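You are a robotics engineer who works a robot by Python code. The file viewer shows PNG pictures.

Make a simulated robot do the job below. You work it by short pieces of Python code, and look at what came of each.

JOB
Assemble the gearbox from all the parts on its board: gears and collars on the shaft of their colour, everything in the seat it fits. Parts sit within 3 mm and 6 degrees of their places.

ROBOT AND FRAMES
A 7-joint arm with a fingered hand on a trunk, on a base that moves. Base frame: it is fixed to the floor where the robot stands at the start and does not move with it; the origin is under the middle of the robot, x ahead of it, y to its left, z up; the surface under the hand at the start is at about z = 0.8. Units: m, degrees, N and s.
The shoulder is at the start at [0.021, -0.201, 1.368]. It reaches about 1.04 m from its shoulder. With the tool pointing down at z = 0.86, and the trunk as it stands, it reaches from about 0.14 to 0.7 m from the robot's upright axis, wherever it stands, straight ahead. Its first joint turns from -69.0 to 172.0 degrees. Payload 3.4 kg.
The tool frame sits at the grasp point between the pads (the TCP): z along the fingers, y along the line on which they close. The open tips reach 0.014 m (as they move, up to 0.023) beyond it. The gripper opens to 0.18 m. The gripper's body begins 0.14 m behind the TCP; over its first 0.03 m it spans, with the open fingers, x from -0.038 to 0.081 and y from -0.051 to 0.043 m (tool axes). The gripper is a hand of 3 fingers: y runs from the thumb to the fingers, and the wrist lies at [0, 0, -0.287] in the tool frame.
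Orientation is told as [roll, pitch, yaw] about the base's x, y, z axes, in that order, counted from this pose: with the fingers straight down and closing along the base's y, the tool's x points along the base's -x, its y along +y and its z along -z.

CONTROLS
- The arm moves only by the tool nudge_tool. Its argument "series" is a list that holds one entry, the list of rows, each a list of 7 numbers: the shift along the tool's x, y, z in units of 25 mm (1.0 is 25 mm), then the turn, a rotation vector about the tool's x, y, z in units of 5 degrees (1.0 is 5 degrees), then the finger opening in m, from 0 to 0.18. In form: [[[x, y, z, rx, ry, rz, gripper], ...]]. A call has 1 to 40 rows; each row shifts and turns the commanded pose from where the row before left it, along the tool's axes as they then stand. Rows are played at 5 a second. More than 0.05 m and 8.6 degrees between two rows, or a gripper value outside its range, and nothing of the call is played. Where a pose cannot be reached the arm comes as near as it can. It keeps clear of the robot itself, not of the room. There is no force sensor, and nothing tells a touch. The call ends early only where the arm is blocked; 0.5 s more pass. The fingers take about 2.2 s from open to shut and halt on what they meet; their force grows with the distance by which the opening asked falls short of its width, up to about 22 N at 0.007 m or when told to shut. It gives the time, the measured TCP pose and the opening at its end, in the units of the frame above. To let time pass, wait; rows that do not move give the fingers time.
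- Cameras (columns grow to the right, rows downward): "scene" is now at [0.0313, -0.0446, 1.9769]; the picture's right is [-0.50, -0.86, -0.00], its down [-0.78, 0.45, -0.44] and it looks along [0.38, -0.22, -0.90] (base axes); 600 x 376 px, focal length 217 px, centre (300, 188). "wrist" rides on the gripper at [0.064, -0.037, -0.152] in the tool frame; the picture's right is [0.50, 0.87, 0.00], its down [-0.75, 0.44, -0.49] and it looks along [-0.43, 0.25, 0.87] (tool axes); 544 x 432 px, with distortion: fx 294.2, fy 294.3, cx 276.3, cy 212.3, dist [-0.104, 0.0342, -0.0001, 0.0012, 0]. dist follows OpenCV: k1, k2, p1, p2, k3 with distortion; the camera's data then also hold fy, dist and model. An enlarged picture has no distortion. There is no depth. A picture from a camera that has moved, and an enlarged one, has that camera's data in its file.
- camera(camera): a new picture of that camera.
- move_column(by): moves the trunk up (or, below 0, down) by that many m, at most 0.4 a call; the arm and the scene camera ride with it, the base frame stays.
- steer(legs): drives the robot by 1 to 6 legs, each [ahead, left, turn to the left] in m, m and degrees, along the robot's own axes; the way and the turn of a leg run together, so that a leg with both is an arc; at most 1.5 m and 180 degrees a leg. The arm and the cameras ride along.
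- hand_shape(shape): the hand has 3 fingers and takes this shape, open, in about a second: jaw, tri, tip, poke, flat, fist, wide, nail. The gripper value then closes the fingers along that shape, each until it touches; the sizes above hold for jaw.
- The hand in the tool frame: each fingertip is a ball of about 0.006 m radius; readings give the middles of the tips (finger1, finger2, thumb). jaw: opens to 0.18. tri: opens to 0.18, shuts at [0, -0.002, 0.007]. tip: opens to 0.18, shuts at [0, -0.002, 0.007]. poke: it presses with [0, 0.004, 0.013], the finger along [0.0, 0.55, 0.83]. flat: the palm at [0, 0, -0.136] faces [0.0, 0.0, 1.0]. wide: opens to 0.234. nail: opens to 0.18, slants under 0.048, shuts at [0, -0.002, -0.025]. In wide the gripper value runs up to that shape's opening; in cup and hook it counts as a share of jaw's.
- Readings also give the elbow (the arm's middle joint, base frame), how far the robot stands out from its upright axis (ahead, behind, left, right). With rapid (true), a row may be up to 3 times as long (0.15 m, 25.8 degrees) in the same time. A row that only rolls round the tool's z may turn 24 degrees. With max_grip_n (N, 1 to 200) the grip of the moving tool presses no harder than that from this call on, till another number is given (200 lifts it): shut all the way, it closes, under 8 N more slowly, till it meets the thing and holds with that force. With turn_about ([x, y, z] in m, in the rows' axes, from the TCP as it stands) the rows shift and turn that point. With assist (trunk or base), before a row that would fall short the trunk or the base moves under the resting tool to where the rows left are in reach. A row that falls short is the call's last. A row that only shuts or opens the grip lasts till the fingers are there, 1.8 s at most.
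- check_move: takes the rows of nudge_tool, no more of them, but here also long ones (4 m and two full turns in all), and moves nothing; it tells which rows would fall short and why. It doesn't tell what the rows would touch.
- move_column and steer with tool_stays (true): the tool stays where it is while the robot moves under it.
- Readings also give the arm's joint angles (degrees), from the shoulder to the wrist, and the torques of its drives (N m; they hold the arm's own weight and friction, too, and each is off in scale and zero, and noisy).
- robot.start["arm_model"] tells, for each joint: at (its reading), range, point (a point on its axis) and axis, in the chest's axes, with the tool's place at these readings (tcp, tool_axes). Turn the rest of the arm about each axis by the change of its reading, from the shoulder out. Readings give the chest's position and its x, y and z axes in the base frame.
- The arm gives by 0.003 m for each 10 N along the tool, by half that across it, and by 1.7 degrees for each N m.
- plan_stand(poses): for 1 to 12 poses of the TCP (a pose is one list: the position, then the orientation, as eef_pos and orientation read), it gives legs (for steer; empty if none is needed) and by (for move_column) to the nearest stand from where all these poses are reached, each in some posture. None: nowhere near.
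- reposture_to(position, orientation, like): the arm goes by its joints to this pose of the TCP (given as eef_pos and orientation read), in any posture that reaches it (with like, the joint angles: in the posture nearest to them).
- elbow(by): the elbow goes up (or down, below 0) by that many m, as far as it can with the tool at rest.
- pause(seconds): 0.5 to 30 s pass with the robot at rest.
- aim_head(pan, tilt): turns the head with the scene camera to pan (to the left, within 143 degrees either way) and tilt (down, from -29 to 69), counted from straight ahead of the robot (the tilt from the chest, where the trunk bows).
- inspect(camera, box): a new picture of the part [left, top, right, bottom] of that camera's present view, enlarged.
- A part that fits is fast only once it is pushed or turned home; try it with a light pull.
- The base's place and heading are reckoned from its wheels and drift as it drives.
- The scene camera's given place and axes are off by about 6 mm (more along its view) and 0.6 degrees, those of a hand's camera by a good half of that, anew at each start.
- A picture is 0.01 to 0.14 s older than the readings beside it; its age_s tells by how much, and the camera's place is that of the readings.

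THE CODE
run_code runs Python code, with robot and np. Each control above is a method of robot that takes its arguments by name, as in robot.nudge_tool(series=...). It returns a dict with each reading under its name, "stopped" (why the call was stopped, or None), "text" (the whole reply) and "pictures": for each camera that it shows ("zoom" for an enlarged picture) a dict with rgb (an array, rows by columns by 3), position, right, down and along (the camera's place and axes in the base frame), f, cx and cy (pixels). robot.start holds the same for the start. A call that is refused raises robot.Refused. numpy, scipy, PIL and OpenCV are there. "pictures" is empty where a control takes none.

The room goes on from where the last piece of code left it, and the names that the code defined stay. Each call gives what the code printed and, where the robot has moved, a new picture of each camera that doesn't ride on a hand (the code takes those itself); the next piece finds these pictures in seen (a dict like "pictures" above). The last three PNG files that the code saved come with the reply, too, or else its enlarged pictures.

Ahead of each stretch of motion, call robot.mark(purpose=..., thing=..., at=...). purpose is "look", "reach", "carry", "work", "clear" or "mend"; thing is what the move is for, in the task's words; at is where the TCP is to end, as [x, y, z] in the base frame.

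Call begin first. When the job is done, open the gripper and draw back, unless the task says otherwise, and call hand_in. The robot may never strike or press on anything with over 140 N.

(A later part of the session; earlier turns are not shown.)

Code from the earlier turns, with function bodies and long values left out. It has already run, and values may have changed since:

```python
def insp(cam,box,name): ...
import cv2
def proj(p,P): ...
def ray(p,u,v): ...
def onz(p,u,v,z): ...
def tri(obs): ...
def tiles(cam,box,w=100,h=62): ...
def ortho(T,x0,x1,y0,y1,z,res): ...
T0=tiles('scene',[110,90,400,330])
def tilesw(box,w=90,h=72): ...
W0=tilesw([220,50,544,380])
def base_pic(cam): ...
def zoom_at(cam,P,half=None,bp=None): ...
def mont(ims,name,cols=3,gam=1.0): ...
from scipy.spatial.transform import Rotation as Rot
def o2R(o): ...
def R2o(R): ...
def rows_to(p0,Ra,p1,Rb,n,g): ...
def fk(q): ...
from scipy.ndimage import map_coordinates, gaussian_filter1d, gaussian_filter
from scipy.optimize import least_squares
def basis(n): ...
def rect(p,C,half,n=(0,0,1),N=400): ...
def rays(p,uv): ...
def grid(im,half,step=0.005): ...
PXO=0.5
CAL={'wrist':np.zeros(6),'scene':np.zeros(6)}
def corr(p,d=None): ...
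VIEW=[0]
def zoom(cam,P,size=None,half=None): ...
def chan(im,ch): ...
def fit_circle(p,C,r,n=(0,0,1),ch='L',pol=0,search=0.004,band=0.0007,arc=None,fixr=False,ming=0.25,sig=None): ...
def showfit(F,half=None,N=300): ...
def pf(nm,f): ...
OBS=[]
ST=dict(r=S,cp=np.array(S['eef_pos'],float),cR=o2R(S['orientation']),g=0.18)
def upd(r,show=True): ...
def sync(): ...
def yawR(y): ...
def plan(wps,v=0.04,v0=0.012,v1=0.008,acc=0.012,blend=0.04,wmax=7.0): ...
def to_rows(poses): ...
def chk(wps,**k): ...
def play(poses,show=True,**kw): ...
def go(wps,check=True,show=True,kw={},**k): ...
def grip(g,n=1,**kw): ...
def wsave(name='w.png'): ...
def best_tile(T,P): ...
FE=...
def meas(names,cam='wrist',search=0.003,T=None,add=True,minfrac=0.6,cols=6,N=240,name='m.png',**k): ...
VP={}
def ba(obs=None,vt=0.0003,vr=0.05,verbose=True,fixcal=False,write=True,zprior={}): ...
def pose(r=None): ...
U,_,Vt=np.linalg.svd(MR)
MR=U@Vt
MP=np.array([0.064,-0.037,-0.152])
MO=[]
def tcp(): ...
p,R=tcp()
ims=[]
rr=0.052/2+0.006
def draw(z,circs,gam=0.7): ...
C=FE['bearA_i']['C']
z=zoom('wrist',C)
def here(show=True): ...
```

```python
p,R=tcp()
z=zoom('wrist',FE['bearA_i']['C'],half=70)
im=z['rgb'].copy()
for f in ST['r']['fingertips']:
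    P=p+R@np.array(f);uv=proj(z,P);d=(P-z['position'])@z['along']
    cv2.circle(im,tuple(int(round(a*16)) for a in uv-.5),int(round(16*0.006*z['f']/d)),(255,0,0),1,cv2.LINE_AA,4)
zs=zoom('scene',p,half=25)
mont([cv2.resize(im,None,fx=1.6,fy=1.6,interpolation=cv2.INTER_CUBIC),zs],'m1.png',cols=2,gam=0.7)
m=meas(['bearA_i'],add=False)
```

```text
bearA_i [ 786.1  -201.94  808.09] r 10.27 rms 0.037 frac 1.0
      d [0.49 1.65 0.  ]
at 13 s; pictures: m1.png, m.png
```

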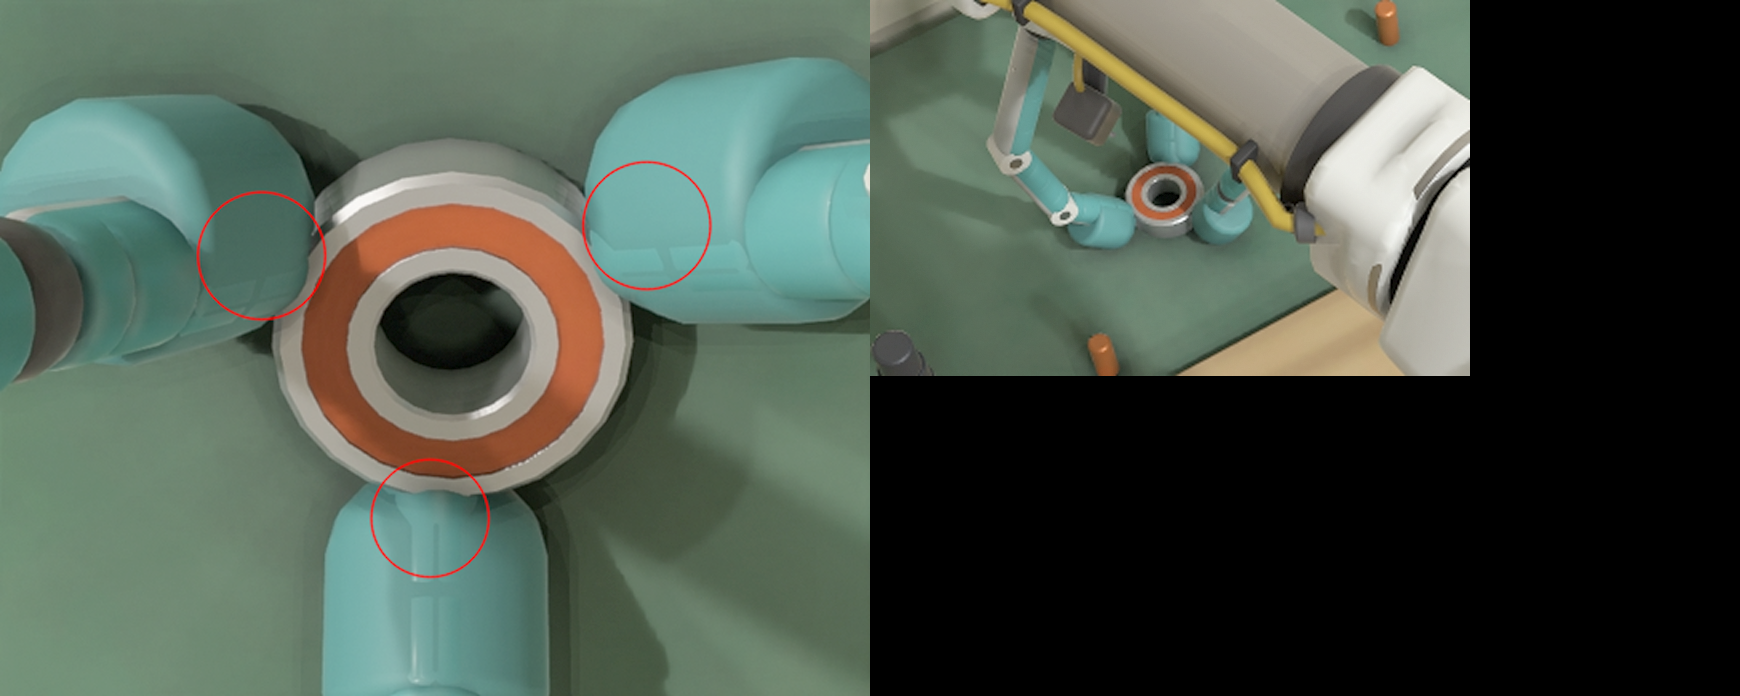

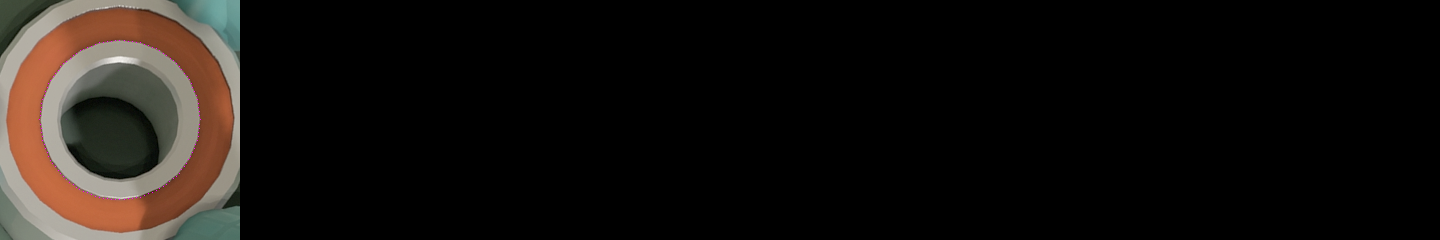

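```python
FE.update(seatS=dict(C=[0.383,-0.069,0.835],r=0.0177,ch='L',pol=1),seatB=dict(C=[0.385,-0.111,0.835],r=0.0202,ch='L',pol=1),seatD=dict(C=[0.381,-0.017,0.835],r=0.013,ch='L',pol=1),
 dowF=dict(C=[0.444,-0.056,0.8605],r=0.0052,ch='L',pol=1),dowN=dict(C=[0.331,-0.165,0.8605],r=0.0052,ch='L',pol=1))
z=zoom('scene',[0.385,-0.09,0.85],size=0.1)
im=grid(rect(z,[0.385,-0.09,0.835],0.14,N=1000),0.14,0.01)
z0=best_tile(W0,FE['gseat']['C']);im0=grid(rect(z0,[0.385,-0.15,0.835],0.07,N=1000),0.07,0.01)
mont([im,im0],'m.png',cols=2,gam=0.6)
here()
for y in(-0.017,-0.069,-0.111,-0.157):
  for yaw in(-60,0):
    print(y,yaw,chk([([0.785,-0.204,0.88],None),([0.385,y,0.93],yawR(yaw)),([0.385,y,0.845],None)]))
```

```text
tcp [ 785.2  -203.66  813.26] [  0.1    0.09 -60.07]
-0.017 -60 every row is in reach
-0.017 0 every row is in reach
-0.069 -60 every row is in reach
-0.069 0 every row is in reach
-0.111 -60 would fall short: row 14 (row 14: joint 4 at its end (1 is at the shoulder); short by 0.023 m and 0.0 degrees; another posture of the arm reaches the last pose; with assist the robot looks for a place from which the rows are in reach)
-0.111 0 would fall short: row 14 (row 14: joint 4 at its end (1 is at the shoulder); short by 0.022 m and 0.0 degrees; another posture of the arm reaches the last pose; with assist the robot looks for a place from which the rows are in reach)
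-0.157 -60 would fall short: row 13, 14 (row 13: joint 4 at its end (1 is at the shoulder); short by 0.009 m and 0.0 degrees; another posture of the arm reaches the last pose; with assist the robot looks for a place from which the rows are in reach)
-0.157 0 would fall short: row 13, 14 (row 13: joint 4 at its end (1 is at the shoulder); short by 0.008 m and 1.0 degrees; another posture of the arm reaches the last pose; with assist the robot looks for a place from which the rows are in reach)
at 13 s; pictures: scene, m.png
```

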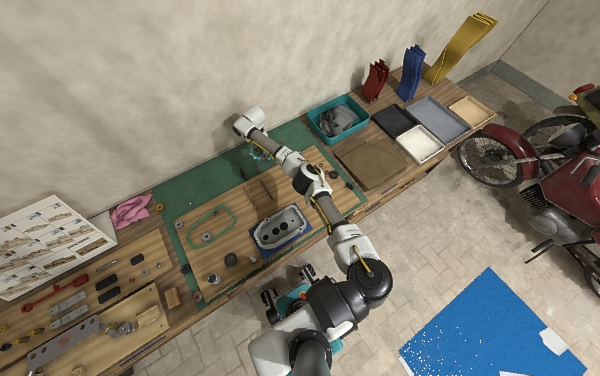

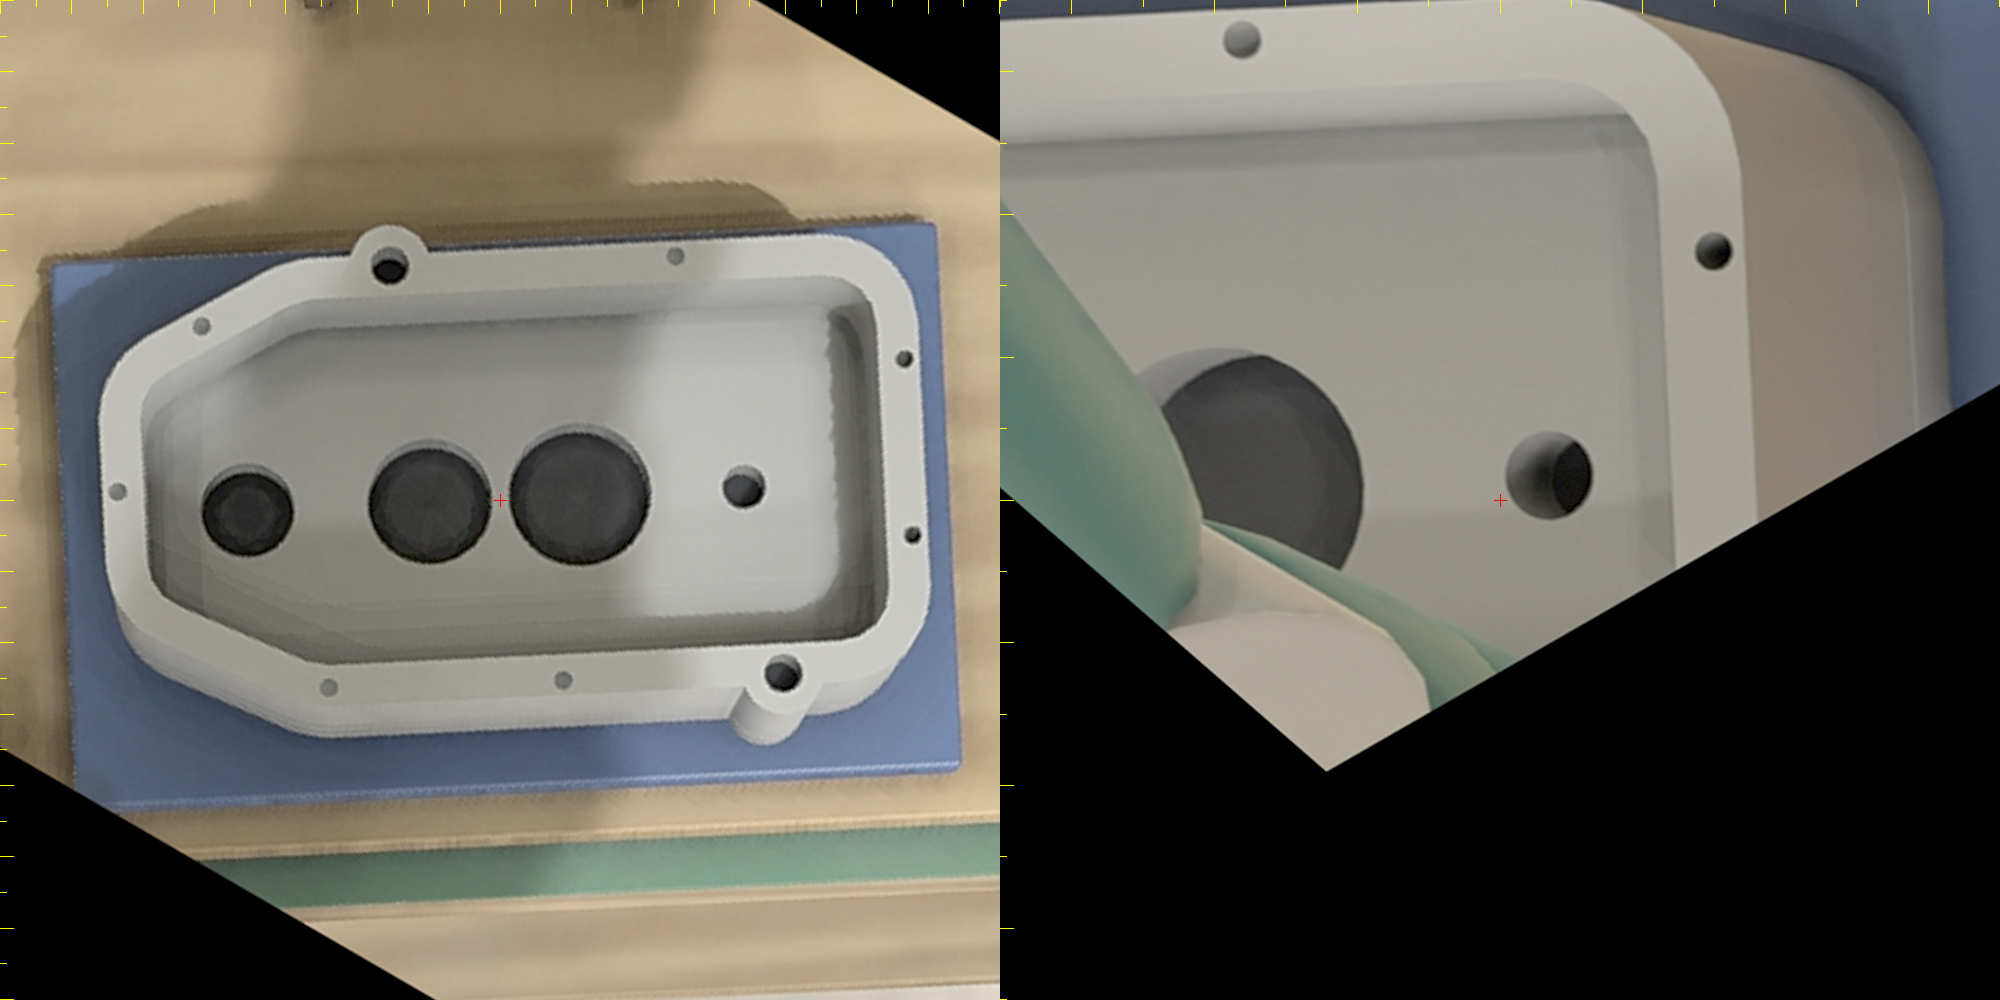

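```python
FE['seatS']['C']=[0.3843,-0.0703,0.836];FE['seatB']['C']=[0.3865,-0.1123,0.836];FE['seatD']['C']=[0.382,-0.0195,0.836];FE['dowF']['C']=[0.4425,-0.0585,0.8605];FE['dowN']['C']=[0.3295,-0.1665,0.8605]
m=meas(['seatS','seatB','seatD','gseat','dowF','dowN'],cam='scene',search=0.003,add=False,name='m0.png')
robot.mark(purpose='carry',thing='small bearing',at=[0.3843,-0.0703,0.85])
p,R=here()
r=go([(p+[0,0,0.06],None),([0.62,-0.15,0.905],None),([0.42,-0.08,0.915],yawR(-60))],v0=0.006)
here();wsave()
```

```text
seatS [384.33 -71.84 836.  ] r 15.67 rms 0.074 frac 0.11
      d [ 0.03 -1.54  0.  ]
seatB [ 386.03 -112.3   836.  ] r 19.8 rms 0.07 frac 0.63
      d [-0.47  0.    0.  ]
seatD [380.76 -19.44 836.  ] r 12.92 rms 0.077 frac 0.18
      d [-1.24  0.06  0.  ]
gseat [ 388.53 -158.27  835.  ] r 5.87 rms 0.061 frac 0.6
      d [ 0.17 -1.16  0.  ]
dowF [441.59 -58.57 860.5 ] r 5.02 rms 0.084 frac 0.6
      d [-0.91 -0.07  0.  ]
dowN [ 330.13 -166.04  860.5 ] r 5.15 rms 0.155 frac 0.32
      d [0.63 0.46 0.  ]
tcp [ 785.2  -203.66  813.26] [  0.1    0.09 -60.07]
t 16.6 pos [0.4194, -0.0808, 0.9156] ori [0.1, 0.0, -60.1] w 0.0324 stopped None
  cmd-meas mm [ 0.6  0.8 -0.6] tips [[0.0206, 0.0114, 0.0078], [-0.0161, 0.01, 0.0065], [-0.0004, -0.0199, 0.0063]] q [83.1, 41.3, -74.5, 137.6, 89.7, -101.8, 65.1] elbow [0.3499, -0.4327, 1.1302] tq [19.41, 1.13, 8.58, 0.46, -0.53, 0.13, -0.16]
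tcp [420.12 -80.86 914.36] [ 1.300e-01  3.000e-02 -6.015e+01]
at 17 s; pictures: scene, m0.png, w.png
```

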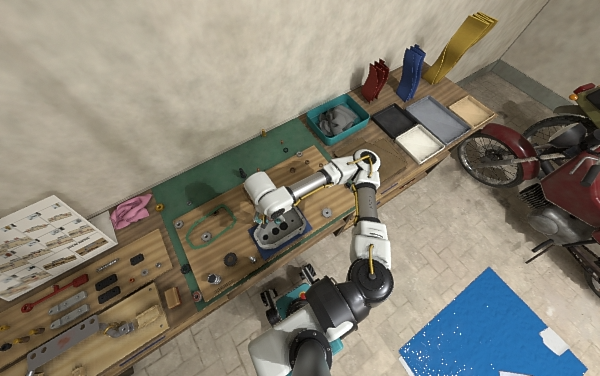

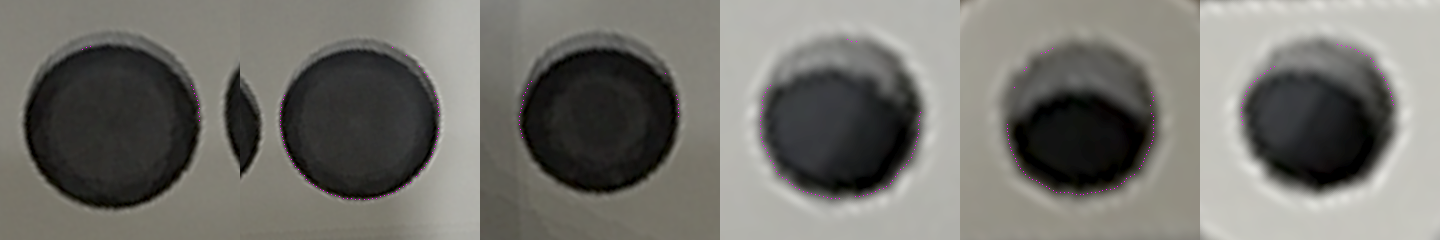

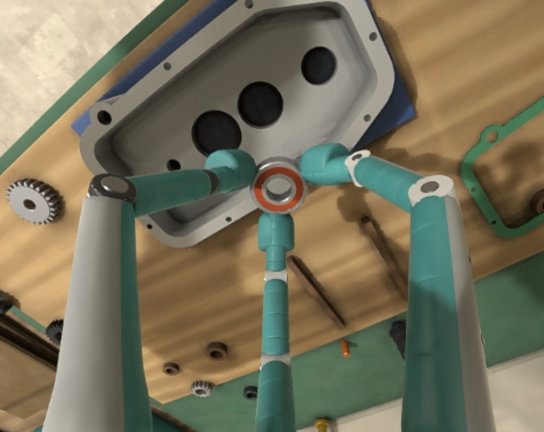

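```python
FE['seatS'].update(C=[0.3843,-0.0703,0.836],r=0.0172);FE['seatB'].update(r=0.0198)
FE.update(rimD=dict(C=[0.3275,-0.1065,0.8605],r=0.0024,ch='L',pol=1),rimE=dict(C=[0.3255,-0.0425,0.8605],r=0.0024,ch='L',pol=1),rimF=dict(C=[0.379,0.0155,0.8605],r=0.0024,ch='L',pol=1),rimG=dict(C=[0.4245,-0.0075,0.8605],r=0.0024,ch='L',pol=1))
m=meas(['seatS','seatB','seatD','dowN','rimA','rimC','rimD','rimE','rimF','rimG','s24','ring1','ring2','s15'],search=0.003,add=False,cols=7,N=260)
```

```text
seatS [382.26 -71.97 836.  ] r 16.86 rms 0.129 frac 0.85
      d [-2.04 -1.67  0.  ]
seatB [ 385.02 -114.98  836.  ] r 20.2 rms 0.044 frac 0.73
      d [-1.48 -2.68  0.  ]
seatD [380.62 -21.52 836.  ] r 13.26 rms 0.031 frac 0.78
      d [-1.38 -2.02  0.  ]
dowN [ 329.1 -168.7  860.5] r 5.35 rms 0.014 frac 0.9
      d [-0.4 -2.2  0. ]
rimA [ 415.22 -202.1   860.5 ] r 2.53 rms 0.012 frac 0.98
      d [-1.   -3.04  0.  ]
rimC [ 443.4  -139.24  860.61] r 2.56 rms 0.01 frac 0.98
      d [-0.82 -2.51  0.  ]
rimD [ 327.33 -108.35  860.5 ] r 2.58 rms 0.016 frac 1.0
      d [-0.17 -1.85  0.  ]
rimE [325.37 -44.15 860.5 ] r 2.59 rms 0.022 frac 0.85
      d [-0.13 -1.65  0.  ]
rimF [378.91  13.54 860.5 ] r 2.57 rms 0.011 frac 0.79
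      d [-0.09 -1.96  0.  ]
rimG [424.15  -9.43 860.5 ] r 2.58 rms 0.009 frac 0.78
      d [-0.35 -1.93  0.  ]
s24 [ 343.43 -319.96  825.  ] r 6.12 rms 0.057 frac 1.0
      d [-1.54  1.08  0.  ]
ring1 [ 629.53 -298.24  821.99] r 9.13 rms 0.064 frac 0.95
      d [-0.29 -2.95  0.  ]
ring2 [ 628.14 -384.8   825.  ] r 6.53 rms 0.21 frac 0.26
      d [-2.22  2.15  0.  ]
s15 [ 695.98 -378.1   822.99] r 9.07 rms 0.145 frac 1.0
      d [ 0.31 -3.94  0.  ]
at 17 s; pictures: m.png
```

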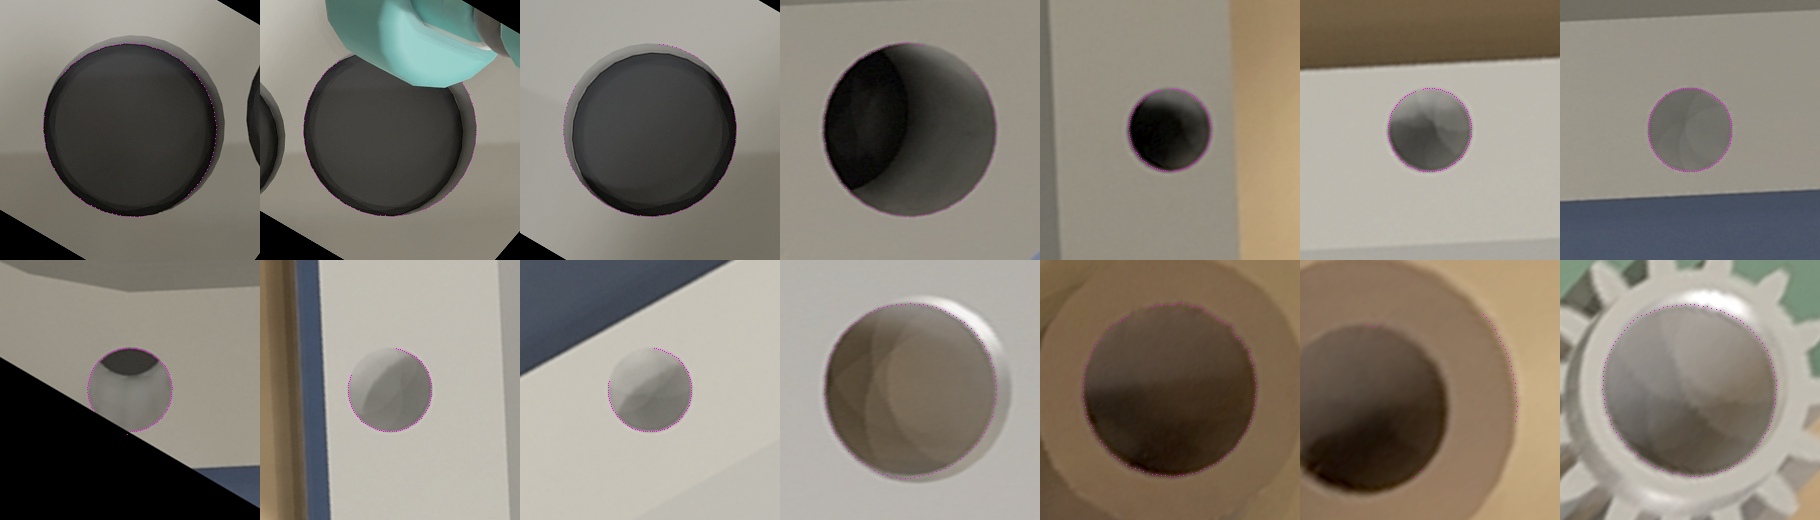

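```python
for k in('seatB','seatD','dowN','rimA','rimC','rimD','rimE','rimF','rimG','s24','ring1','s15'): OBS.append(m[k])
def refit(f,**k):
    kk=dict(C=f['C'],r=f['r'],n=f['n'],ch=FE[f['name']]['ch'],pol=FE[f['name']]['pol'],search=0,band=0.0005);kk.update(k)
    g=fit_circle(f['pic'],**kk);g['name']=f['name'];pf(g['name'],g);return g
g=refit(m['seatS'],C=[0.3830,-0.0727,0.836],r=0.0177,ming=0.1);OBS.append(g)
mont([showfit(g,N=400)],'m.png',cols=1)
m=meas(['rimA','rimB','rimC','rimD','rimE','rimF','rimG'],cam='scene',T=T0,search=0.002,add=False,name='m0.png',cols=7)
for k in('rimD','rimE','rimF','rimG'):
    if m[k]['frac']>0.6: OBS.append(m[k])
ba(vt=0.0007,vr=0.1)
for v in VP: print(v,np.round(VP[v][:3]*1000,2),np.round(np.degrees(VP[v][3:]),3))
print([(a,np.round(b*1000,1)) for a,b in MO])
```

```text
seatS [383.03 -72.78 836.  ] r 17.68 rms 0.047 frac 0.94
rimA [ 416.32 -199.09  860.5 ] r 2.21 rms 0.068 frac 0.94
      d [ 0.11 -0.03  0.  ]
rimB [ 368.35 -201.41  860.39] r 2.28 rms 0.046 frac 0.88
      d [ 0.12 -0.09  0.  ]
rimC [ 444.26 -136.7   860.61] r 2.21 rms 0.081 frac 0.49
      d [0.04 0.02 0.  ]
rimD [ 328.78 -106.16  860.5 ] r 2.45 rms 0.062 frac 0.99
      d [1.28 0.34 0.  ]
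rimE [326.84 -42.21 860.5 ] r 2.52 rms 0.057 frac 0.88
      d [1.34 0.29 0.  ]
rimF [380.3  15.4 860.5] r 2.54 rms 0.08 frac 0.52
      d [ 1.3 -0.1  0. ]
rimG [425.34  -7.47 860.5 ] r 2.47 rms 0.097 frac 0.92
      d [0.84 0.03 0.  ]
wrist [ 0.43 -0.85 -1.69] [ 0.012  0.023 -0.032] sd [1.07 1.72 2.58] [0.104 0.127 0.132]
scene [-2.36 -5.22 13.05] [-0.03  -0.129 -0.26 ] sd [3.14 3.45 3.58] [0.183 0.169 0.163]
  bearA_i [ 784.62 -203.41  807.81   10.32] sd [0.94 0.84 3.13 0.05]
  dowN [ 329.1  -167.44  860.5     5.33] sd [ 2.78 12.3  20.    0.52]
  gseat [ 386.95 -157.8   835.      6.11] sd [ 1.8  15.99 20.    0.29]
  rimA [ 414.86 -200.01  860.93    2.48] sd [1.11 1.08 2.97 0.04]
  rimB [ 366.91 -202.39  860.86    2.36] sd [1.18 1.17 2.97 0.08]
  rimC [ 442.75 -137.58  860.94    2.53] sd [1.08 1.07 2.97 0.04]
  rimD [ 327.14 -107.33  860.67    2.57] sd [1.19 1.25 3.13 0.04]
  rimE [324.96 -43.4  860.83   2.57] sd [1.21 1.26 3.21 0.04]
  rimF [378.13  14.37 860.5    2.57] sd [ 2.56  5.71 20.    0.25]
  rimG [423.43  -8.36 860.25   2.58] sd [1.6  1.3  4.72 0.06]
  ring1 [ 628.92 -295.45  821.7     9.07] sd [1.01 0.87 3.01 0.05]
  ring2 [ 629.54 -387.26  825.      6.5 ] sd [11.8   5.85 20.    0.3 ]
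  s15 [ 694.93 -374.26  822.89    9.13] sd [1.04 0.88 3.04 0.04]
  s24 [ 343.8  -320.76  822.33    6.15] sd [1.26 1.19 3.03 0.05]
  seatB [ 384.61 -113.71  836.     20.12] sd [ 2.84  6.34 20.    1.76]
  seatD [379.95 -20.57 836.    13.23] sd [ 2.48  2.27 20.    1.16]
  seatS [382.53 -71.68 836.    17.64] sd [ 2.68  2.81 20.    1.54]
 views norm {'s0': 0.1, 's2': 0.1, 'w0': 1.0, 'w1': 0.4, 'w2': 0.5, 'w3': 0.6, 'w6': 1.3}
 bad []
('scene', 0) [-0.01 -0.03  0.04] [-0.004  0.001  0.   ]
('scene', 2) [-0.02 -0.04  0.04] [ 0.003 -0.005 -0.007]
('wrist', 0) [-0.25  0.06 -0.35] [-0.01  -0.067 -0.036]
('wrist', 1) [ 0.13  0.13 -0.07] [-0.014  0.001  0.032]
('wrist', 2) [0.18 0.02 0.  ] [-0.016  0.015  0.038]
('wrist', 3) [-0.37 -0.07 -0.14] [ 0.009 -0.029 -0.005]
('wrist', 6) [ 0.33 -0.17  0.49] [ 0.03   0.082 -0.032]
[(2, array([0.5, 0.3, 0.2])), (3, array([-1.2, -0.5, -0.9])), (3, array([-1.2, -0.5, -0.9])), (3, array([-1.2, -0.5, -0.9])), (4, array([-0.1,  2.6,  0.1])), (5, array([ 0.7,  1.5, -0. ])), (5, array([ 0.7,  1.5, -0. ])), (5, array([ 0.7,  1.5, -0. ])), (5, array([ 0.7,  1.5, -0. ])), (6, array([ 0.4, -0.6, -1.2]))]
at 17 s; pictures: m.png, m0.png
```

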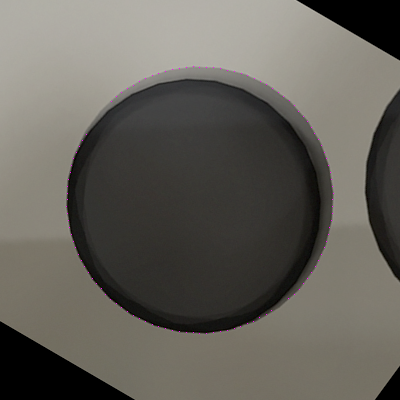

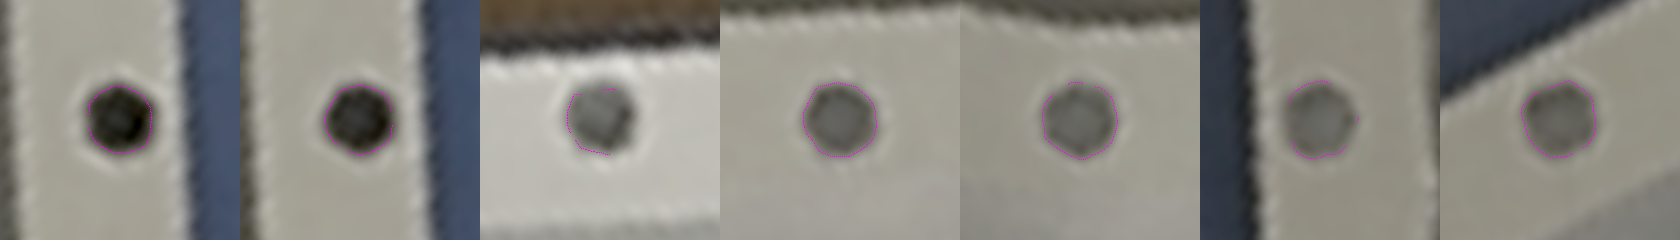

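```python
def cam_full(p):
    return corr(p,CAL[p['cam']]+VP.get(p['view'],np.zeros(6)))
def tool_of(p):
    # tool pose that belongs to a (corrected) wrist picture
    Rc=np.stack([p['right'],p['down'],p['along']],1);d=CAL['wrist']
    Rn=Rc@Rot.from_rotvec(d[3:]).as_matrix().T;R=Rn@MR.T
    return p['position']-Rn@d[:3]-R@MP,R
def fit_axis(fs,dzs,rs,C0,n0=(0,0,1),zs=None,tilt_sd=10,rsd=0.00003):
    # coaxial circles: offsets dzs along the axis, radii rs
    a,b,n0=basis(n0);C0=np.array(C0,float)
    DD=[(f['pic']['position'],rays(f['pic'],f['uv'])) for f in fs]
    def un(x):
        n=n0+x[3]*a+x[4]*b;return C0+x[:3],n/np.linalg.norm(n)
    def res(x):
        C,n=un(x);o=[]
        for k,((pos,d),dz,r) in enumerate(zip(DD,dzs,rs)):
            c=C+dz*n;X=pos+d*(((c-pos)@n)/(d@n))[:,None]
            o.append((np.linalg.norm(X-c,axis=1)-r-x[5+k])/0.0001)
        o.append(x[3:5]/np.radians(tilt_sd));o.append(x[5:]/rsd)
        if zs: o.append([x[:3]@n0/zs])
        return np.concatenate(o)
    s=least_squares(res,np.zeros(5+len(fs)),x_scale=[.001]*3+[.01]*2+[.0001]*len(fs));C,n=un(s.x)
    return C,n,np.array(rs)+s.x[5:],np.sqrt(np.mean(s.fun**2))*0.1
def held_bearing(off,ri,ro,N=300,**k):
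    p,R=tcp();C=p+R@off;z=zoom('wrist',C,size=0.025);z=cam_full(z);n=-R[:,2]
    f1=fit_circle(z,C,ri,n=n,ch='RB',pol=1,search=0.003);f2=fit_circle(z,f1['C'],ro,n=n,ch='RB',pol=-1,search=0)
    pf('i',f1);pf('o',f2);mont([showfit([f1,f2],N=N)],'h.png',cols=1)
    C,n,rs,e=fit_axis([f1,f2],[0,0],[ri,ro],C,n,**k);p,R=tool_of(z)
    print('in hand mm',np.round(R.T@(C-p)*1000,2),'axis deg',np.round(np.degrees(R.T@n)[:2],2),'r',np.round(rs*1000,2),'rms',round(e,3))
    return R.T@(C-p),R.T@n
f5=None
offA,axA=held_bearing(np.array([-0.001,0.0016,0.0052]),0.01028,0.0146,zs=0.0005,rsd=0.0005)
r=robot.move_column(by=0.13,tool_stays=True);upd(r);print(r['chest position']);here()
r=go([([0.3835,-0.0725,0.885],yawR(-60))])
here();wsave()
```

```text
i [420.36 -78.01 909.16] r 10.27 rms 0.048 frac 1.0
o [420.34 -78.02 909.16] r 14.47 rms 0.066 frac 1.0
in hand mm [2.11 1.11 4.61] axis deg [0.84 0.88] r [10.25 14.45] rms 0.04
t 19.2 pos [0.4196, -0.08, 0.9131] ori [0.1, 0.0, -60.1] w 0.0323 stopped None
  cmd-meas mm [ 0.5 -0.9  1.3] tips [[0.019, 0.0113, 0.0054], [-0.0167, 0.0106, 0.0057], [-0.0004, -0.0199, 0.0063]] q [68.6, 41.1, -87.3, 130.6, 69.6, -91.9, 58.8] elbow [0.3127, -0.4301, 1.2032] tq [19.45, 2.11, 8.62, 3.03, -0.54, 0.18, -0.04]
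[0.0063, -0.0056, 1.3168]
tcp [419.69 -80.12 912.87] [-0.000e+00  2.000e-02 -6.003e+01]
t 20.4 pos [0.3831, -0.0737, 0.8862] ori [0.2, 0.0, -60.1] w 0.0324 stopped None
  cmd-meas mm [ 0.4  1.2 -1.2] tips [[0.019, 0.0113, 0.0054], [-0.0167, 0.0106, 0.0057], [-0.0004, -0.0199, 0.0063]] q [64.7, 41.0, -90.3, 134.1, 63.7, -91.3, 63.0] elbow [0.3021, -0.4299, 1.1832] tq [18.01, 2.35, 8.6, 4.17, -0.55, 0.09, 0.02]
tcp [384.4  -72.19 885.16] [  0.26   0.1  -60.03]
at 20 s; pictures: scene, h.png, w.png
```

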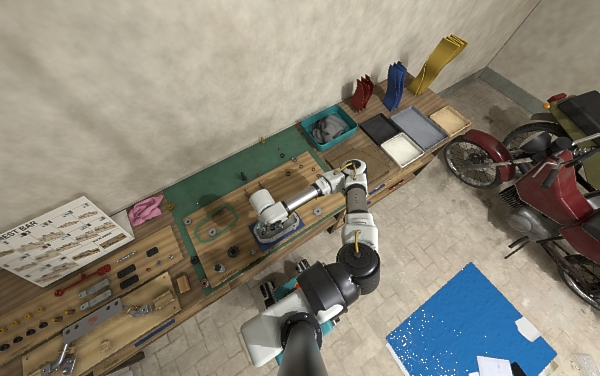

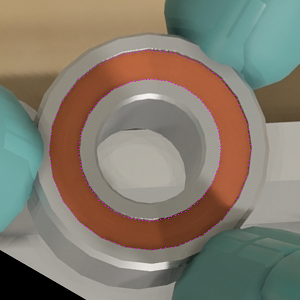

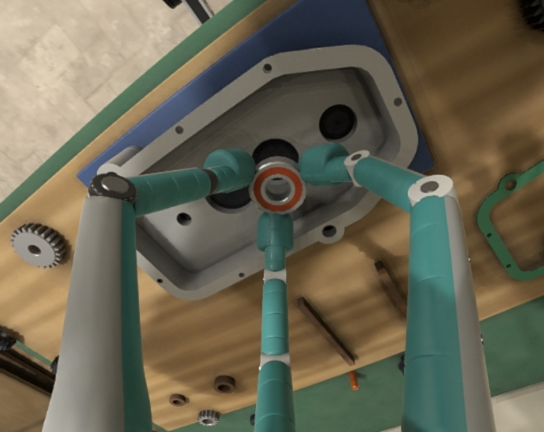

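```python
m=meas(['seatD','gseat','dowF','rimA','rimC','rimD','rimE','rimF','s24'],search=0.003,add=False,cols=5,N=260,ming=0.12,band=0.0005)
```

```text
seatD [379.92 -20.13 836.  ] r 13.23 rms 0.03 frac 1.0
      d [-0.03  0.44  0.  ]
gseat [ 387.28 -159.63  835.  ] r 6.21 rms 0.024 frac 0.93
      d [ 0.33 -1.84  0.  ]
dowF [439.71 -59.13 860.5 ] r 5.33 rms 0.013 frac 1.0
      d [-2.79 -0.63  0.  ]
rimA [ 414.51 -198.83  860.93] r 2.51 rms 0.018 frac 1.0
      d [-0.35  1.18  0.  ]
rimC [ 442.31 -136.67  860.94] r 2.54 rms 0.015 frac 1.0
      d [-0.43  0.91  0.  ]
rimD [ 327.1  -106.6   860.67] r 2.56 rms 0.031 frac 0.92
      d [-0.04  0.73  0.  ]
rimE [324.86 -42.9  860.83] r 2.55 rms 0.027 frac 0.88
      d [-0.1   0.49  0.  ]
rimF [377.92  14.68 860.5 ] r 2.56 rms 0.022 frac 0.91
      d [-0.2  0.3  0. ]
s24 [ 343.87 -319.13  822.33] r 6.09 rms 0.071 frac 1.0
      d [0.07 1.62 0.  ]
at 20 s; pictures: m.png
```

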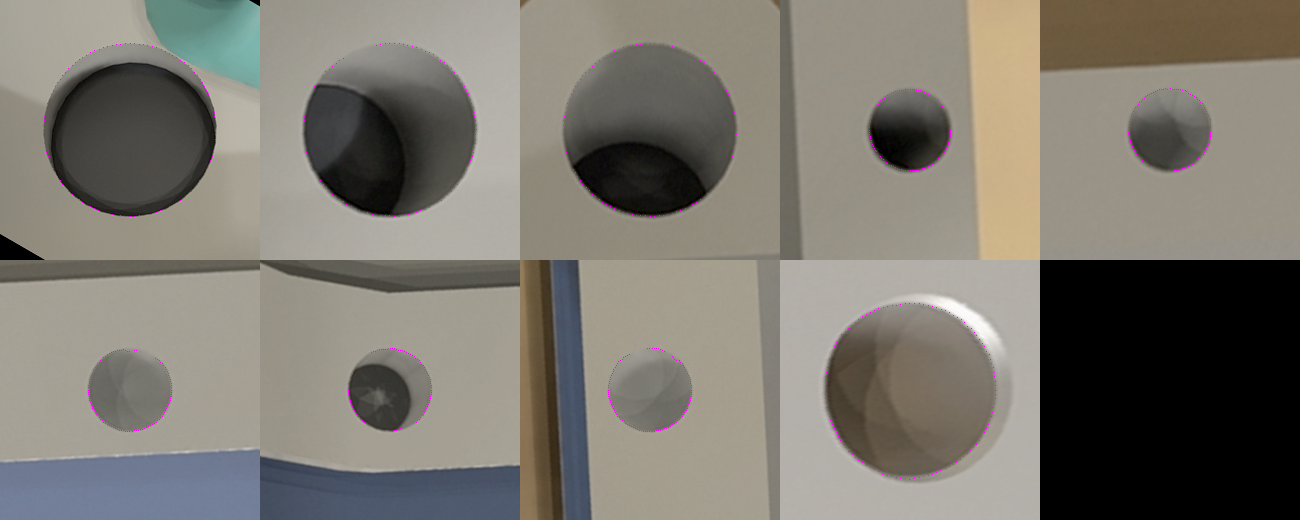

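```python
for k in m: OBS.append(m[k])
import inspect as _i
ZG=[['rimA','rimB','rimC','rimD','rimE','rimF','rimG','dowN','dowF'],['seatS','seatB','seatD','gseat']]
def ba(obs=None,vt=0.0006,vr=0.08,verbose=True,fixcal=False,write=True,zprior={}):
    obs=OBS if obs is None else obs
    names=sorted({o['name'] for o in obs});views=sorted({o['pic']['view'] for o in obs})
    D=[]
    for o in obs:
        p=o['pic'];uv=o['uv'][np.linspace(0,len(o['uv'])-1,min(16,len(o['uv']))).astype(int)]
        d=np.stack([(uv[:,0]-p['cx'])/p['f'],(uv[:,1]-p['cy'])/p['f'],np.ones(len(uv))],1)
        raw=p['raw'];Rc=np.stack([raw['right'],raw['down'],raw['along']],1);U,_,Vt=np.linalg.svd(Rc)
        fe=(1770 if p['cam']=='wrist' else 1300)*o.get('w',1)
        D.append((names.index(o['name']),views.index(p['view']),0 if p['cam']=='wrist' else 1,raw['position'],U@Vt,d,fe,np.array(o['n'],float)))
    nf,nv=len(names),len(views);f0=12+6*nv
    x0=np.concatenate([CAL['wrist'],CAL['scene']]+[VP.get(v,np.zeros(6)) for v in views]+[list(FE[n]['C'])+[FE[n]['r']] for n in names])
    sc=np.array([.0035]*3+[np.radians(.35)]*3+[.006,.006,.009]+[np.radians(.6)]*3)
    c0=x0[:12].copy() if fixcal else np.zeros(12)
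    if fixcal: sc=sc*1e-3
    sv=np.array([vt]*3+[np.radians(vr)]*3)
    # linear priors  A x = b
    A=[];b=[]
    def row(idx,co,val,sd):
        a=np.zeros(len(x0));a[idx]=np.array(co)/sd;A.append(a);b.append(val/sd)
    for i in range(12): row([i],[1],c0[i],sc[i])
    for i in range(6*nv): row([12+i],[1],0,sv[i%6]*VLOOSE.get(views[i//6],1))
    for i,n in enumerate(names):
        z,s=zprior.get(n,(x0[f0+4*i+2],0.02));row([f0+4*i+2],[1],z,s)
    for g in ZG:
        ii=[f0+4*names.index(n)+2 for n in g if n in names]
        for i in ii[1:]: row([ii[0],i],[1,-1],0,0.00003)
    for v,s in CALPRI: row([0,1,2],v[:3],v[3],s)
    A=np.array(A);b=np.array(b)
    def one(D_,dl,F):
        fi,vi,ci,pos,Rc,d,f,n=D_
        o=pos+Rc@dl[:3];dd=d@(Rc@cv2.Rodrigues(dl[3:])[0]).T
        t=((F[:3]-o)@n)/(dd@n);X=o+dd*t[:,None]
        return (np.linalg.norm(X-F[:3],axis=1)-F[3])*f/t/1.2
    x=x0.copy()
    for it in range(7):
        H=A.T@A;g=A.T@(A@x-b);rr=[]
        for D_ in D:
            fi,vi,ci=D_[:3];ic=np.arange(6*ci,6*ci+6);iv=np.arange(12+6*vi,18+6*vi);jf=np.arange(f0+4*fi,f0+4*fi+4)
            dl=x[ic]+x[iv];F=x[jf];r0=one(D_,dl,F);rr.append(r0);e=1e-7
            Jc=np.stack([(one(D_,dl+e*np.eye(6)[k],F)-r0)/e for k in range(6)],1);Jf=np.stack([(one(D_,dl,F+e*np.eye(4)[k])-r0)/e for k in range(4)],1)
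            w=1/np.sqrt(1+(r0**2).mean()) if it>1 else 1
            J=np.hstack([Jc,Jc,Jf])*w;ix=np.concatenate([ic,iv,jf]);H[np.ix_(ix,ix)]+=J.T@J;g[ix]+=J.T@(r0*w)
        dx=-np.linalg.solve(H,g);x+=dx
        if it>2 and np.abs(dx).max()<3e-6: break
    sd=np.sqrt(np.diag(np.linalg.inv(H)));F=x[f0:].reshape(nf,4);SF=sd[f0:].reshape(nf,4);V=x[12:f0].reshape(nv,6)
    if write:
        CAL['wrist'],CAL['scene']=x[:6].copy(),x[6:12].copy()
        for i,n in enumerate(names): FE[n]['C']=F[i,:3].copy();FE[n]['r']=F[i,3];FE[n]['sd']=SF[i]
        for i,v in enumerate(views): VP[v]=V[i].copy()
    fm=lambda d:(np.round(d[:3]*1000,2),np.round(np.degrees(d[3:]),3))
    if verbose:
        print('wrist',*fm(x[:6]),'sd',*fm(sd[:6]));print('scene',*fm(x[6:12]))
        for i,n in enumerate(names):
            if verbose is True or n in verbose: print(' ',n,np.round(F[i]*1000,2),'sd',np.round(SF[i]*1000,2))
        print(' views norm',{v[0][0]+str(v[1]):round(float(np.linalg.norm(V[i]/sv)),1) for i,v in enumerate(views)})
        print(' bad',[(o['name'],o['pic']['view'],round(float(np.sqrt((q**2).mean())),2)) for o,q in zip(obs,rr) if np.sqrt((q**2).mean())>1])
VLOOSE={}
# fingertip pictures (view 3) matched the offset (0.71,-0.2) mm across the view to about 0.3 mm
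CALPRI=[([1,0,0,0.0007],0.0004),([0,1,0,-0.0002],0.0004)]
ba()
for k in('seatD','gseat','dowF'):
    z=cam_full(m[k]['pic']);C=FE[k]['C'];best=[]
    I=chan(z['rgb'],'L');dv=C-z['position'];az=np.degrees(np.arctan2(dv[1],dv[0]));th=np.radians(az+np.arange(-35,35,2.));Dd=np.stack([np.cos(th),np.sin(th),0*th],1)
    ds=np.arange(0.003,0.02,0.0001);pr=[]
    for d in ds:
        uv=proj(z,C-[0,0,d]+Dd*FE[k]['r'])-.5;pr.append(map_coordinates(I,[uv[:,1],uv[:,0]],order=1).mean())
    print(k,'depth',ds[np.argmin(np.gradient(pr))])
```

```text
wrist [ 0.69 -0.24 -2.34] [ 0.024 -0.022 -0.023] sd [0.36 0.39 1.55] [0.072 0.07  0.091]
scene [-2.69 -5.45 12.51] [-0.026 -0.122 -0.242]
  bearA_i [ 784.87 -203.39  808.33   10.32] sd [0.66 0.54 1.54 0.05]
  dowF [440.05 -59.5  861.56   5.34] sd [0.7  0.54 1.33 0.04]
  dowN [ 329.27 -166.99  861.56    5.32] sd [0.81 0.6  1.33 0.04]
  gseat [ 386.97 -159.17  837.64    6.15] sd [0.77 0.56 1.33 0.04]
  rimA [ 414.99 -199.85  861.56    2.5 ] sd [0.76 0.53 1.33 0.03]
  rimB [ 367.03 -202.23  861.56    2.36] sd [0.8  0.56 1.33 0.07]
  rimC [ 442.92 -137.41  861.57    2.54] sd [0.71 0.51 1.33 0.03]
  rimD [ 327.3  -107.03  861.56    2.56] sd [0.8  0.6  1.33 0.02]
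  rimE [325.14 -43.15 861.56   2.56] sd [0.79 0.63 1.33 0.02]
  rimF [378.28  14.46 861.57   2.57] sd [0.75 0.66 1.33 0.02]
  rimG [423.4   -8.28 861.56   2.57] sd [0.71 0.6  1.33 0.04]
  ring1 [ 629.05 -295.41  822.33    9.07] sd [0.72 0.49 1.37 0.04]
  ring2 [ 630.03 -387.03  825.      6.51] sd [11.63  5.73 20.    0.29]
  s15 [ 695.04 -374.26  823.54    9.14] sd [0.76 0.56 1.41 0.03]
  s24 [ 343.87 -320.58  823.02    6.14] sd [0.89 0.6  1.3  0.03]
  seatB [ 384.63 -113.25  837.64   20.03] sd [0.75 0.56 1.33 0.06]
  seatD [380.04 -20.46 837.64  13.19] sd [0.75 0.62 1.33 0.04]
  seatS [382.55 -71.33 837.64  17.56] sd [0.75 0.58 1.33 0.05]
 views norm {'s0': 0.1, 's2': 0.2, 'w0': 1.0, 'w1': 0.4, 'w2': 0.5, 'w3': 0.7, 'w6': 1.9, 'w8': 1.1}
 bad []
seatD depth 0.008199999999999992
gseat depth 0.008199999999999992
dowF depth 0.00899999999999999
at 20 s; pictures: none, as the robot has not moved
```

```python
HF=['rimA','rimB','rimC','rimD','rimE','rimF','rimG','dowN','dowF','gseat','seatD']
def localize(names=None,search=0.0035,add=False,show=True,vt=0.0007,vr=0.1):
    names=names or HF;fs=[];bp=base_pic('wrist');bp['cam']='wrist';bp=corr(bp)
    for nm in names:
        F=FE[nm];C=np.array(F['C']);u,v=proj(bp,C)
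        if (C-bp['position'])@bp['along']<0.05 or not(8<u<536 and 8<v<424): continue
        z=zoom('wrist',C,size=F['r']*1.3+search+0.003)
        try: f=fit_circle(z,C,F['r'],ch=F['ch'],pol=F['pol'],search=search,band=0.0005,ming=0.12)
        except Exception: continue
        f['name']=nm
        if f['frac']>0.72 and abs(f['r']-F['r'])<0.0002+0.015*F['r'] and f['rms']<0.0001: fs.append(f)
    if len(fs)<2: print('localize: few features',[f['name'] for f in fs])
    def res(v,split=False):
        o=[]
        for f in fs:
            p=f['pic'];q=corr(p,CAL['wrist']+v);d=rays(q,f['uv'][::5]);C=FE[f['name']]['C'];t=(C[2]-q['position'][2])/d[:,2]
            o.append((np.linalg.norm(q['position']+d*t[:,None]-C,axis=1)-FE[f['name']]['r'])*1770/t/1.5)
        if split: return o
        return np.concatenate(o+[v[:3]/vt,v[3:]/np.radians(vr)])
    s=least_squares(res,np.zeros(6),x_scale=[.001]*3+[.002]*3);s=least_squares(res,s.x,x_scale=[.001]*3+[.002]*3,loss='soft_l1',f_scale=2)
    VP['wrist',VIEW[0]]=s.x;bp['view']=('wrist',VIEW[0]);p,R=tool_of(cam_full(bp))
    if add: OBS.extend(fs)
    if show: print('loc',{f['name']:round(float(np.sqrt((e**2).mean())),1) for f,e in zip(fs,res(s.x,True))},'dv',np.round(s.x[:3]*1000,1),np.round(np.degrees(s.x[3:]),2),'\n tcp',np.round(p*1000,2),np.round(R2o(R),2))
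    ST['cp'],ST['cR']=p,R
    return p,R
def level(ax,yaw,up=(0,0,1)):
    R=yawR(yaw) if np.isscalar(yaw) else yaw;n=R@ax;n=n/np.linalg.norm(n);c=np.cross(n,up);s=np.linalg.norm(c)
    return R if s<1e-9 else Rot.from_rotvec(c/s*np.arcsin(s)).as_matrix()@R
p,R=localize()
offA,axA=held_bearing(offA,0.01028,0.01447,zs=0.001,rsd=0.00005)
Rg=level(axA,-60);T=FE['seatS']['C']+[0,0,0.011+0.004];pg=T-Rg@offA;print(pg,R2o(Rg))
r=go([(pg+[0,0,0.01],Rg),(pg,Rg)],v1=0.005)
p,R=localize(add=True);offA,axA=held_bearing(offA,0.01028,0.01447,zs=0.001,rsd=0.00005)
B=p+R@(offA-0.011*axA);print('bottom - seat',np.round((B-FE['seatS']['C'])*1000,2),'axis',np.round(np.degrees(R@axA)[:2],2));wsave()
```

```text
loc {'rimA': 0.1, 'rimC': 0.1, 'rimD': 0.3, 'rimE': 0.2, 'rimF': 0.1, 'dowF': 0.1, 'gseat': 0.2, 'seatD': 0.2} dv [-0.   0.3 -0.3] [-0.01 -0.06  0.01] 
 tcp [384.44 -72.46 885.58] [ 2.300e-01  6.000e-02 -6.007e+01]
i [384.83 -70.93 880.56] r 10.34 rms 0.04 frac 1.0
o [384.79 -70.9  880.56] r 14.55 rms 0.045 frac 1.0
in hand mm [1.5  0.87 4.16] axis deg [-0.03  0.09] r [10.29 14.48] rms 0.045
[ 0.38254616 -0.07306397  0.8567932 ] [ 8.74154482e-02 -3.16460481e-02 -6.00000241e+01]
t 21.7 pos [0.3819, -0.0745, 0.8571] ori [0.2, 0.0, -60.1] w 0.0324 stopped None
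  cmd-meas mm [ 0.6  1.4 -0.3] tips [[0.019, 0.0113, 0.0054], [-0.0167, 0.0106, 0.0057], [-0.0004, -0.0199, 0.0063]] q [62.0, 40.9, -92.2, 132.1, 59.7, -89.3, 62.0] elbow [0.2967, -0.4327, 1.168] tq [17.78, 3.18, 8.12, 4.68, -0.59, 0.14, -0.06]
loc {'rimA': 0.2, 'rimC': 0.2, 'rimD': 0.3, 'rimE': 0.4, 'rimF': 0.1, 'dowF': 0.1, 'gseat': 0.3} dv [ 1.3  0.5 -0.2] [-0.07  0.06  0.06] 
 tcp [382.62 -73.75 856.98] [  0.17   0.09 -60.06]
i [382.97 -72.05 852.26] r 10.32 rms 0.04 frac 1.0
o [382.93 -72.02 852.26] r 14.53 rms 0.046 frac 1.0
in hand mm [1.57 0.98 4.1 ] axis deg [0.04 0.31] r [10.28 14.48] rms 0.045
bottom - seat [ 0.11 -0.56  4.26] axis [0.14 0.02]
at 22 s; pictures: scene, h.png, w.png
```

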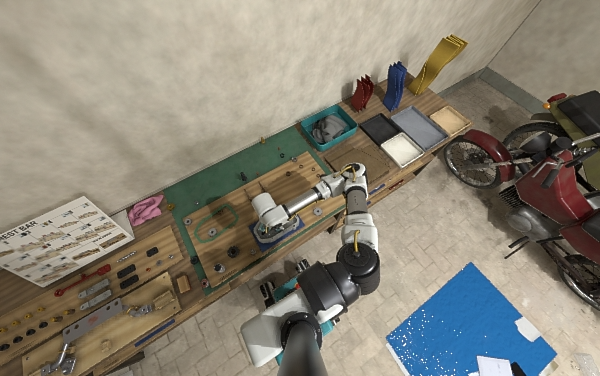

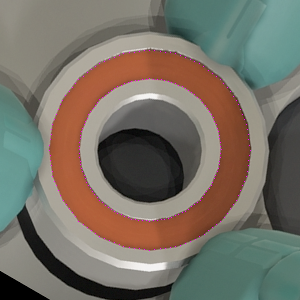

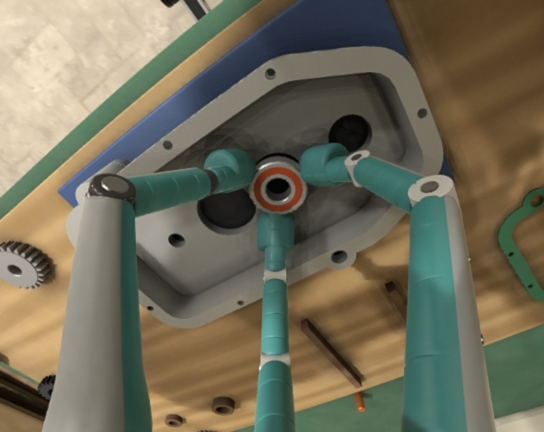

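```python
d=FE['seatS']['C']-B
r=go([(p+[d[0],d[1],-0.002],R),(p+[d[0],d[1],d[2]-0.0026],R)],v=0.003,v0=0.003,v1=0.003)
p,R=localize();offA,axA=held_bearing(offA,0.01028,0.01447,zs=0.001,rsd=0.00005)
B=p+R@(offA-0.011*axA);print('bottom - seat',np.round((B-FE['seatS']['C'])*1000,2),'axis',np.round(np.degrees(R@axA)[:2],2))
z=zoom('wrist',FE['seatS']['C'],half=70);mont([z],'m.png',cols=1,gam=0.7)
```

```text
t 23.0 pos [0.3815, -0.073, 0.8523] ori [0.1, -0.2, -60.1] w 0.0327 stopped None
  cmd-meas mm [ 1.  -0.2 -2.2] tips [[0.019, 0.0113, 0.0054], [-0.0167, 0.0106, 0.0057], [-0.0004, -0.0199, 0.0063]] q [61.7, 40.4, -92.5, 131.5, 59.2, -89.2, 61.9] elbow [0.2961, -0.4245, 1.1617] tq [15.72, 2.18, 5.49, 3.18, 0.17, 0.26, 0.01]
loc {'rimA': 0.2, 'rimC': 0.1, 'rimD': 0.2, 'rimE': 0.3, 'rimF': 0.2, 'dowF': 0.2, 'gseat': 0.2} dv [0.8 0.3 0.1] [-0.05  0.09  0.02] 
 tcp [382.9  -72.92 852.63] [  0.14  -0.1  -60.05]
i [383.04 -71.3  848.45] r 10.29 rms 0.037 frac 1.0
o [383.   -71.27 848.45] r 14.48 rms 0.047 frac 1.0
in hand mm [1.48 0.84 3.88] axis deg [-0.24  0.12] r [10.28 14.47] rms 0.045
bottom - seat [0.34 0.14 0.11] axis [ 0.05 -0.13]
at 23 s; pictures: scene, h.png, m.png
```

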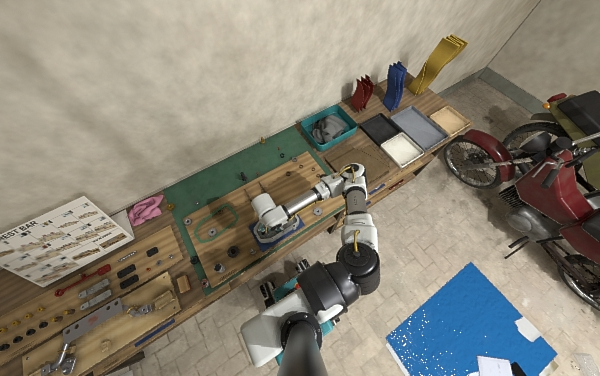

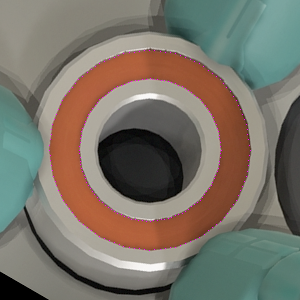

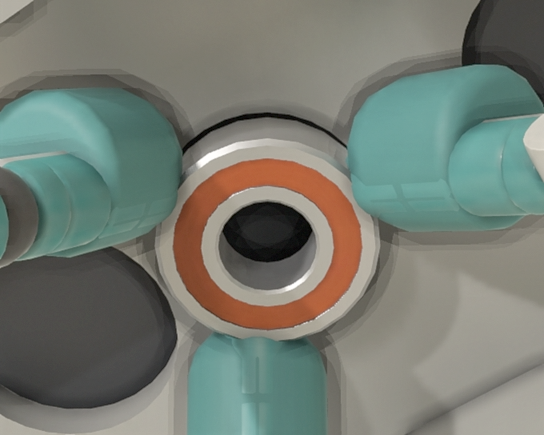

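```python
C=FE['seatS']['C'];z=cam_full(zoom('wrist',C+[-0.008,0.005,0.003],half=30))
Tp=p+R@offA
im=draw(z,[(C,0.01756),(Tp-[0,0,0.010],0.0175)])
zs=cam_full(zoom('scene',C,half=12))
mont([cv2.resize(im,None,fx=2,fy=2,interpolation=cv2.INTER_CUBIC),(255*(zs['rgb']/255.)**.7).astype(np.uint8)],'m.png',cols=2)
```

```text
at 23 s; pictures: none, as the robot has not moved
```

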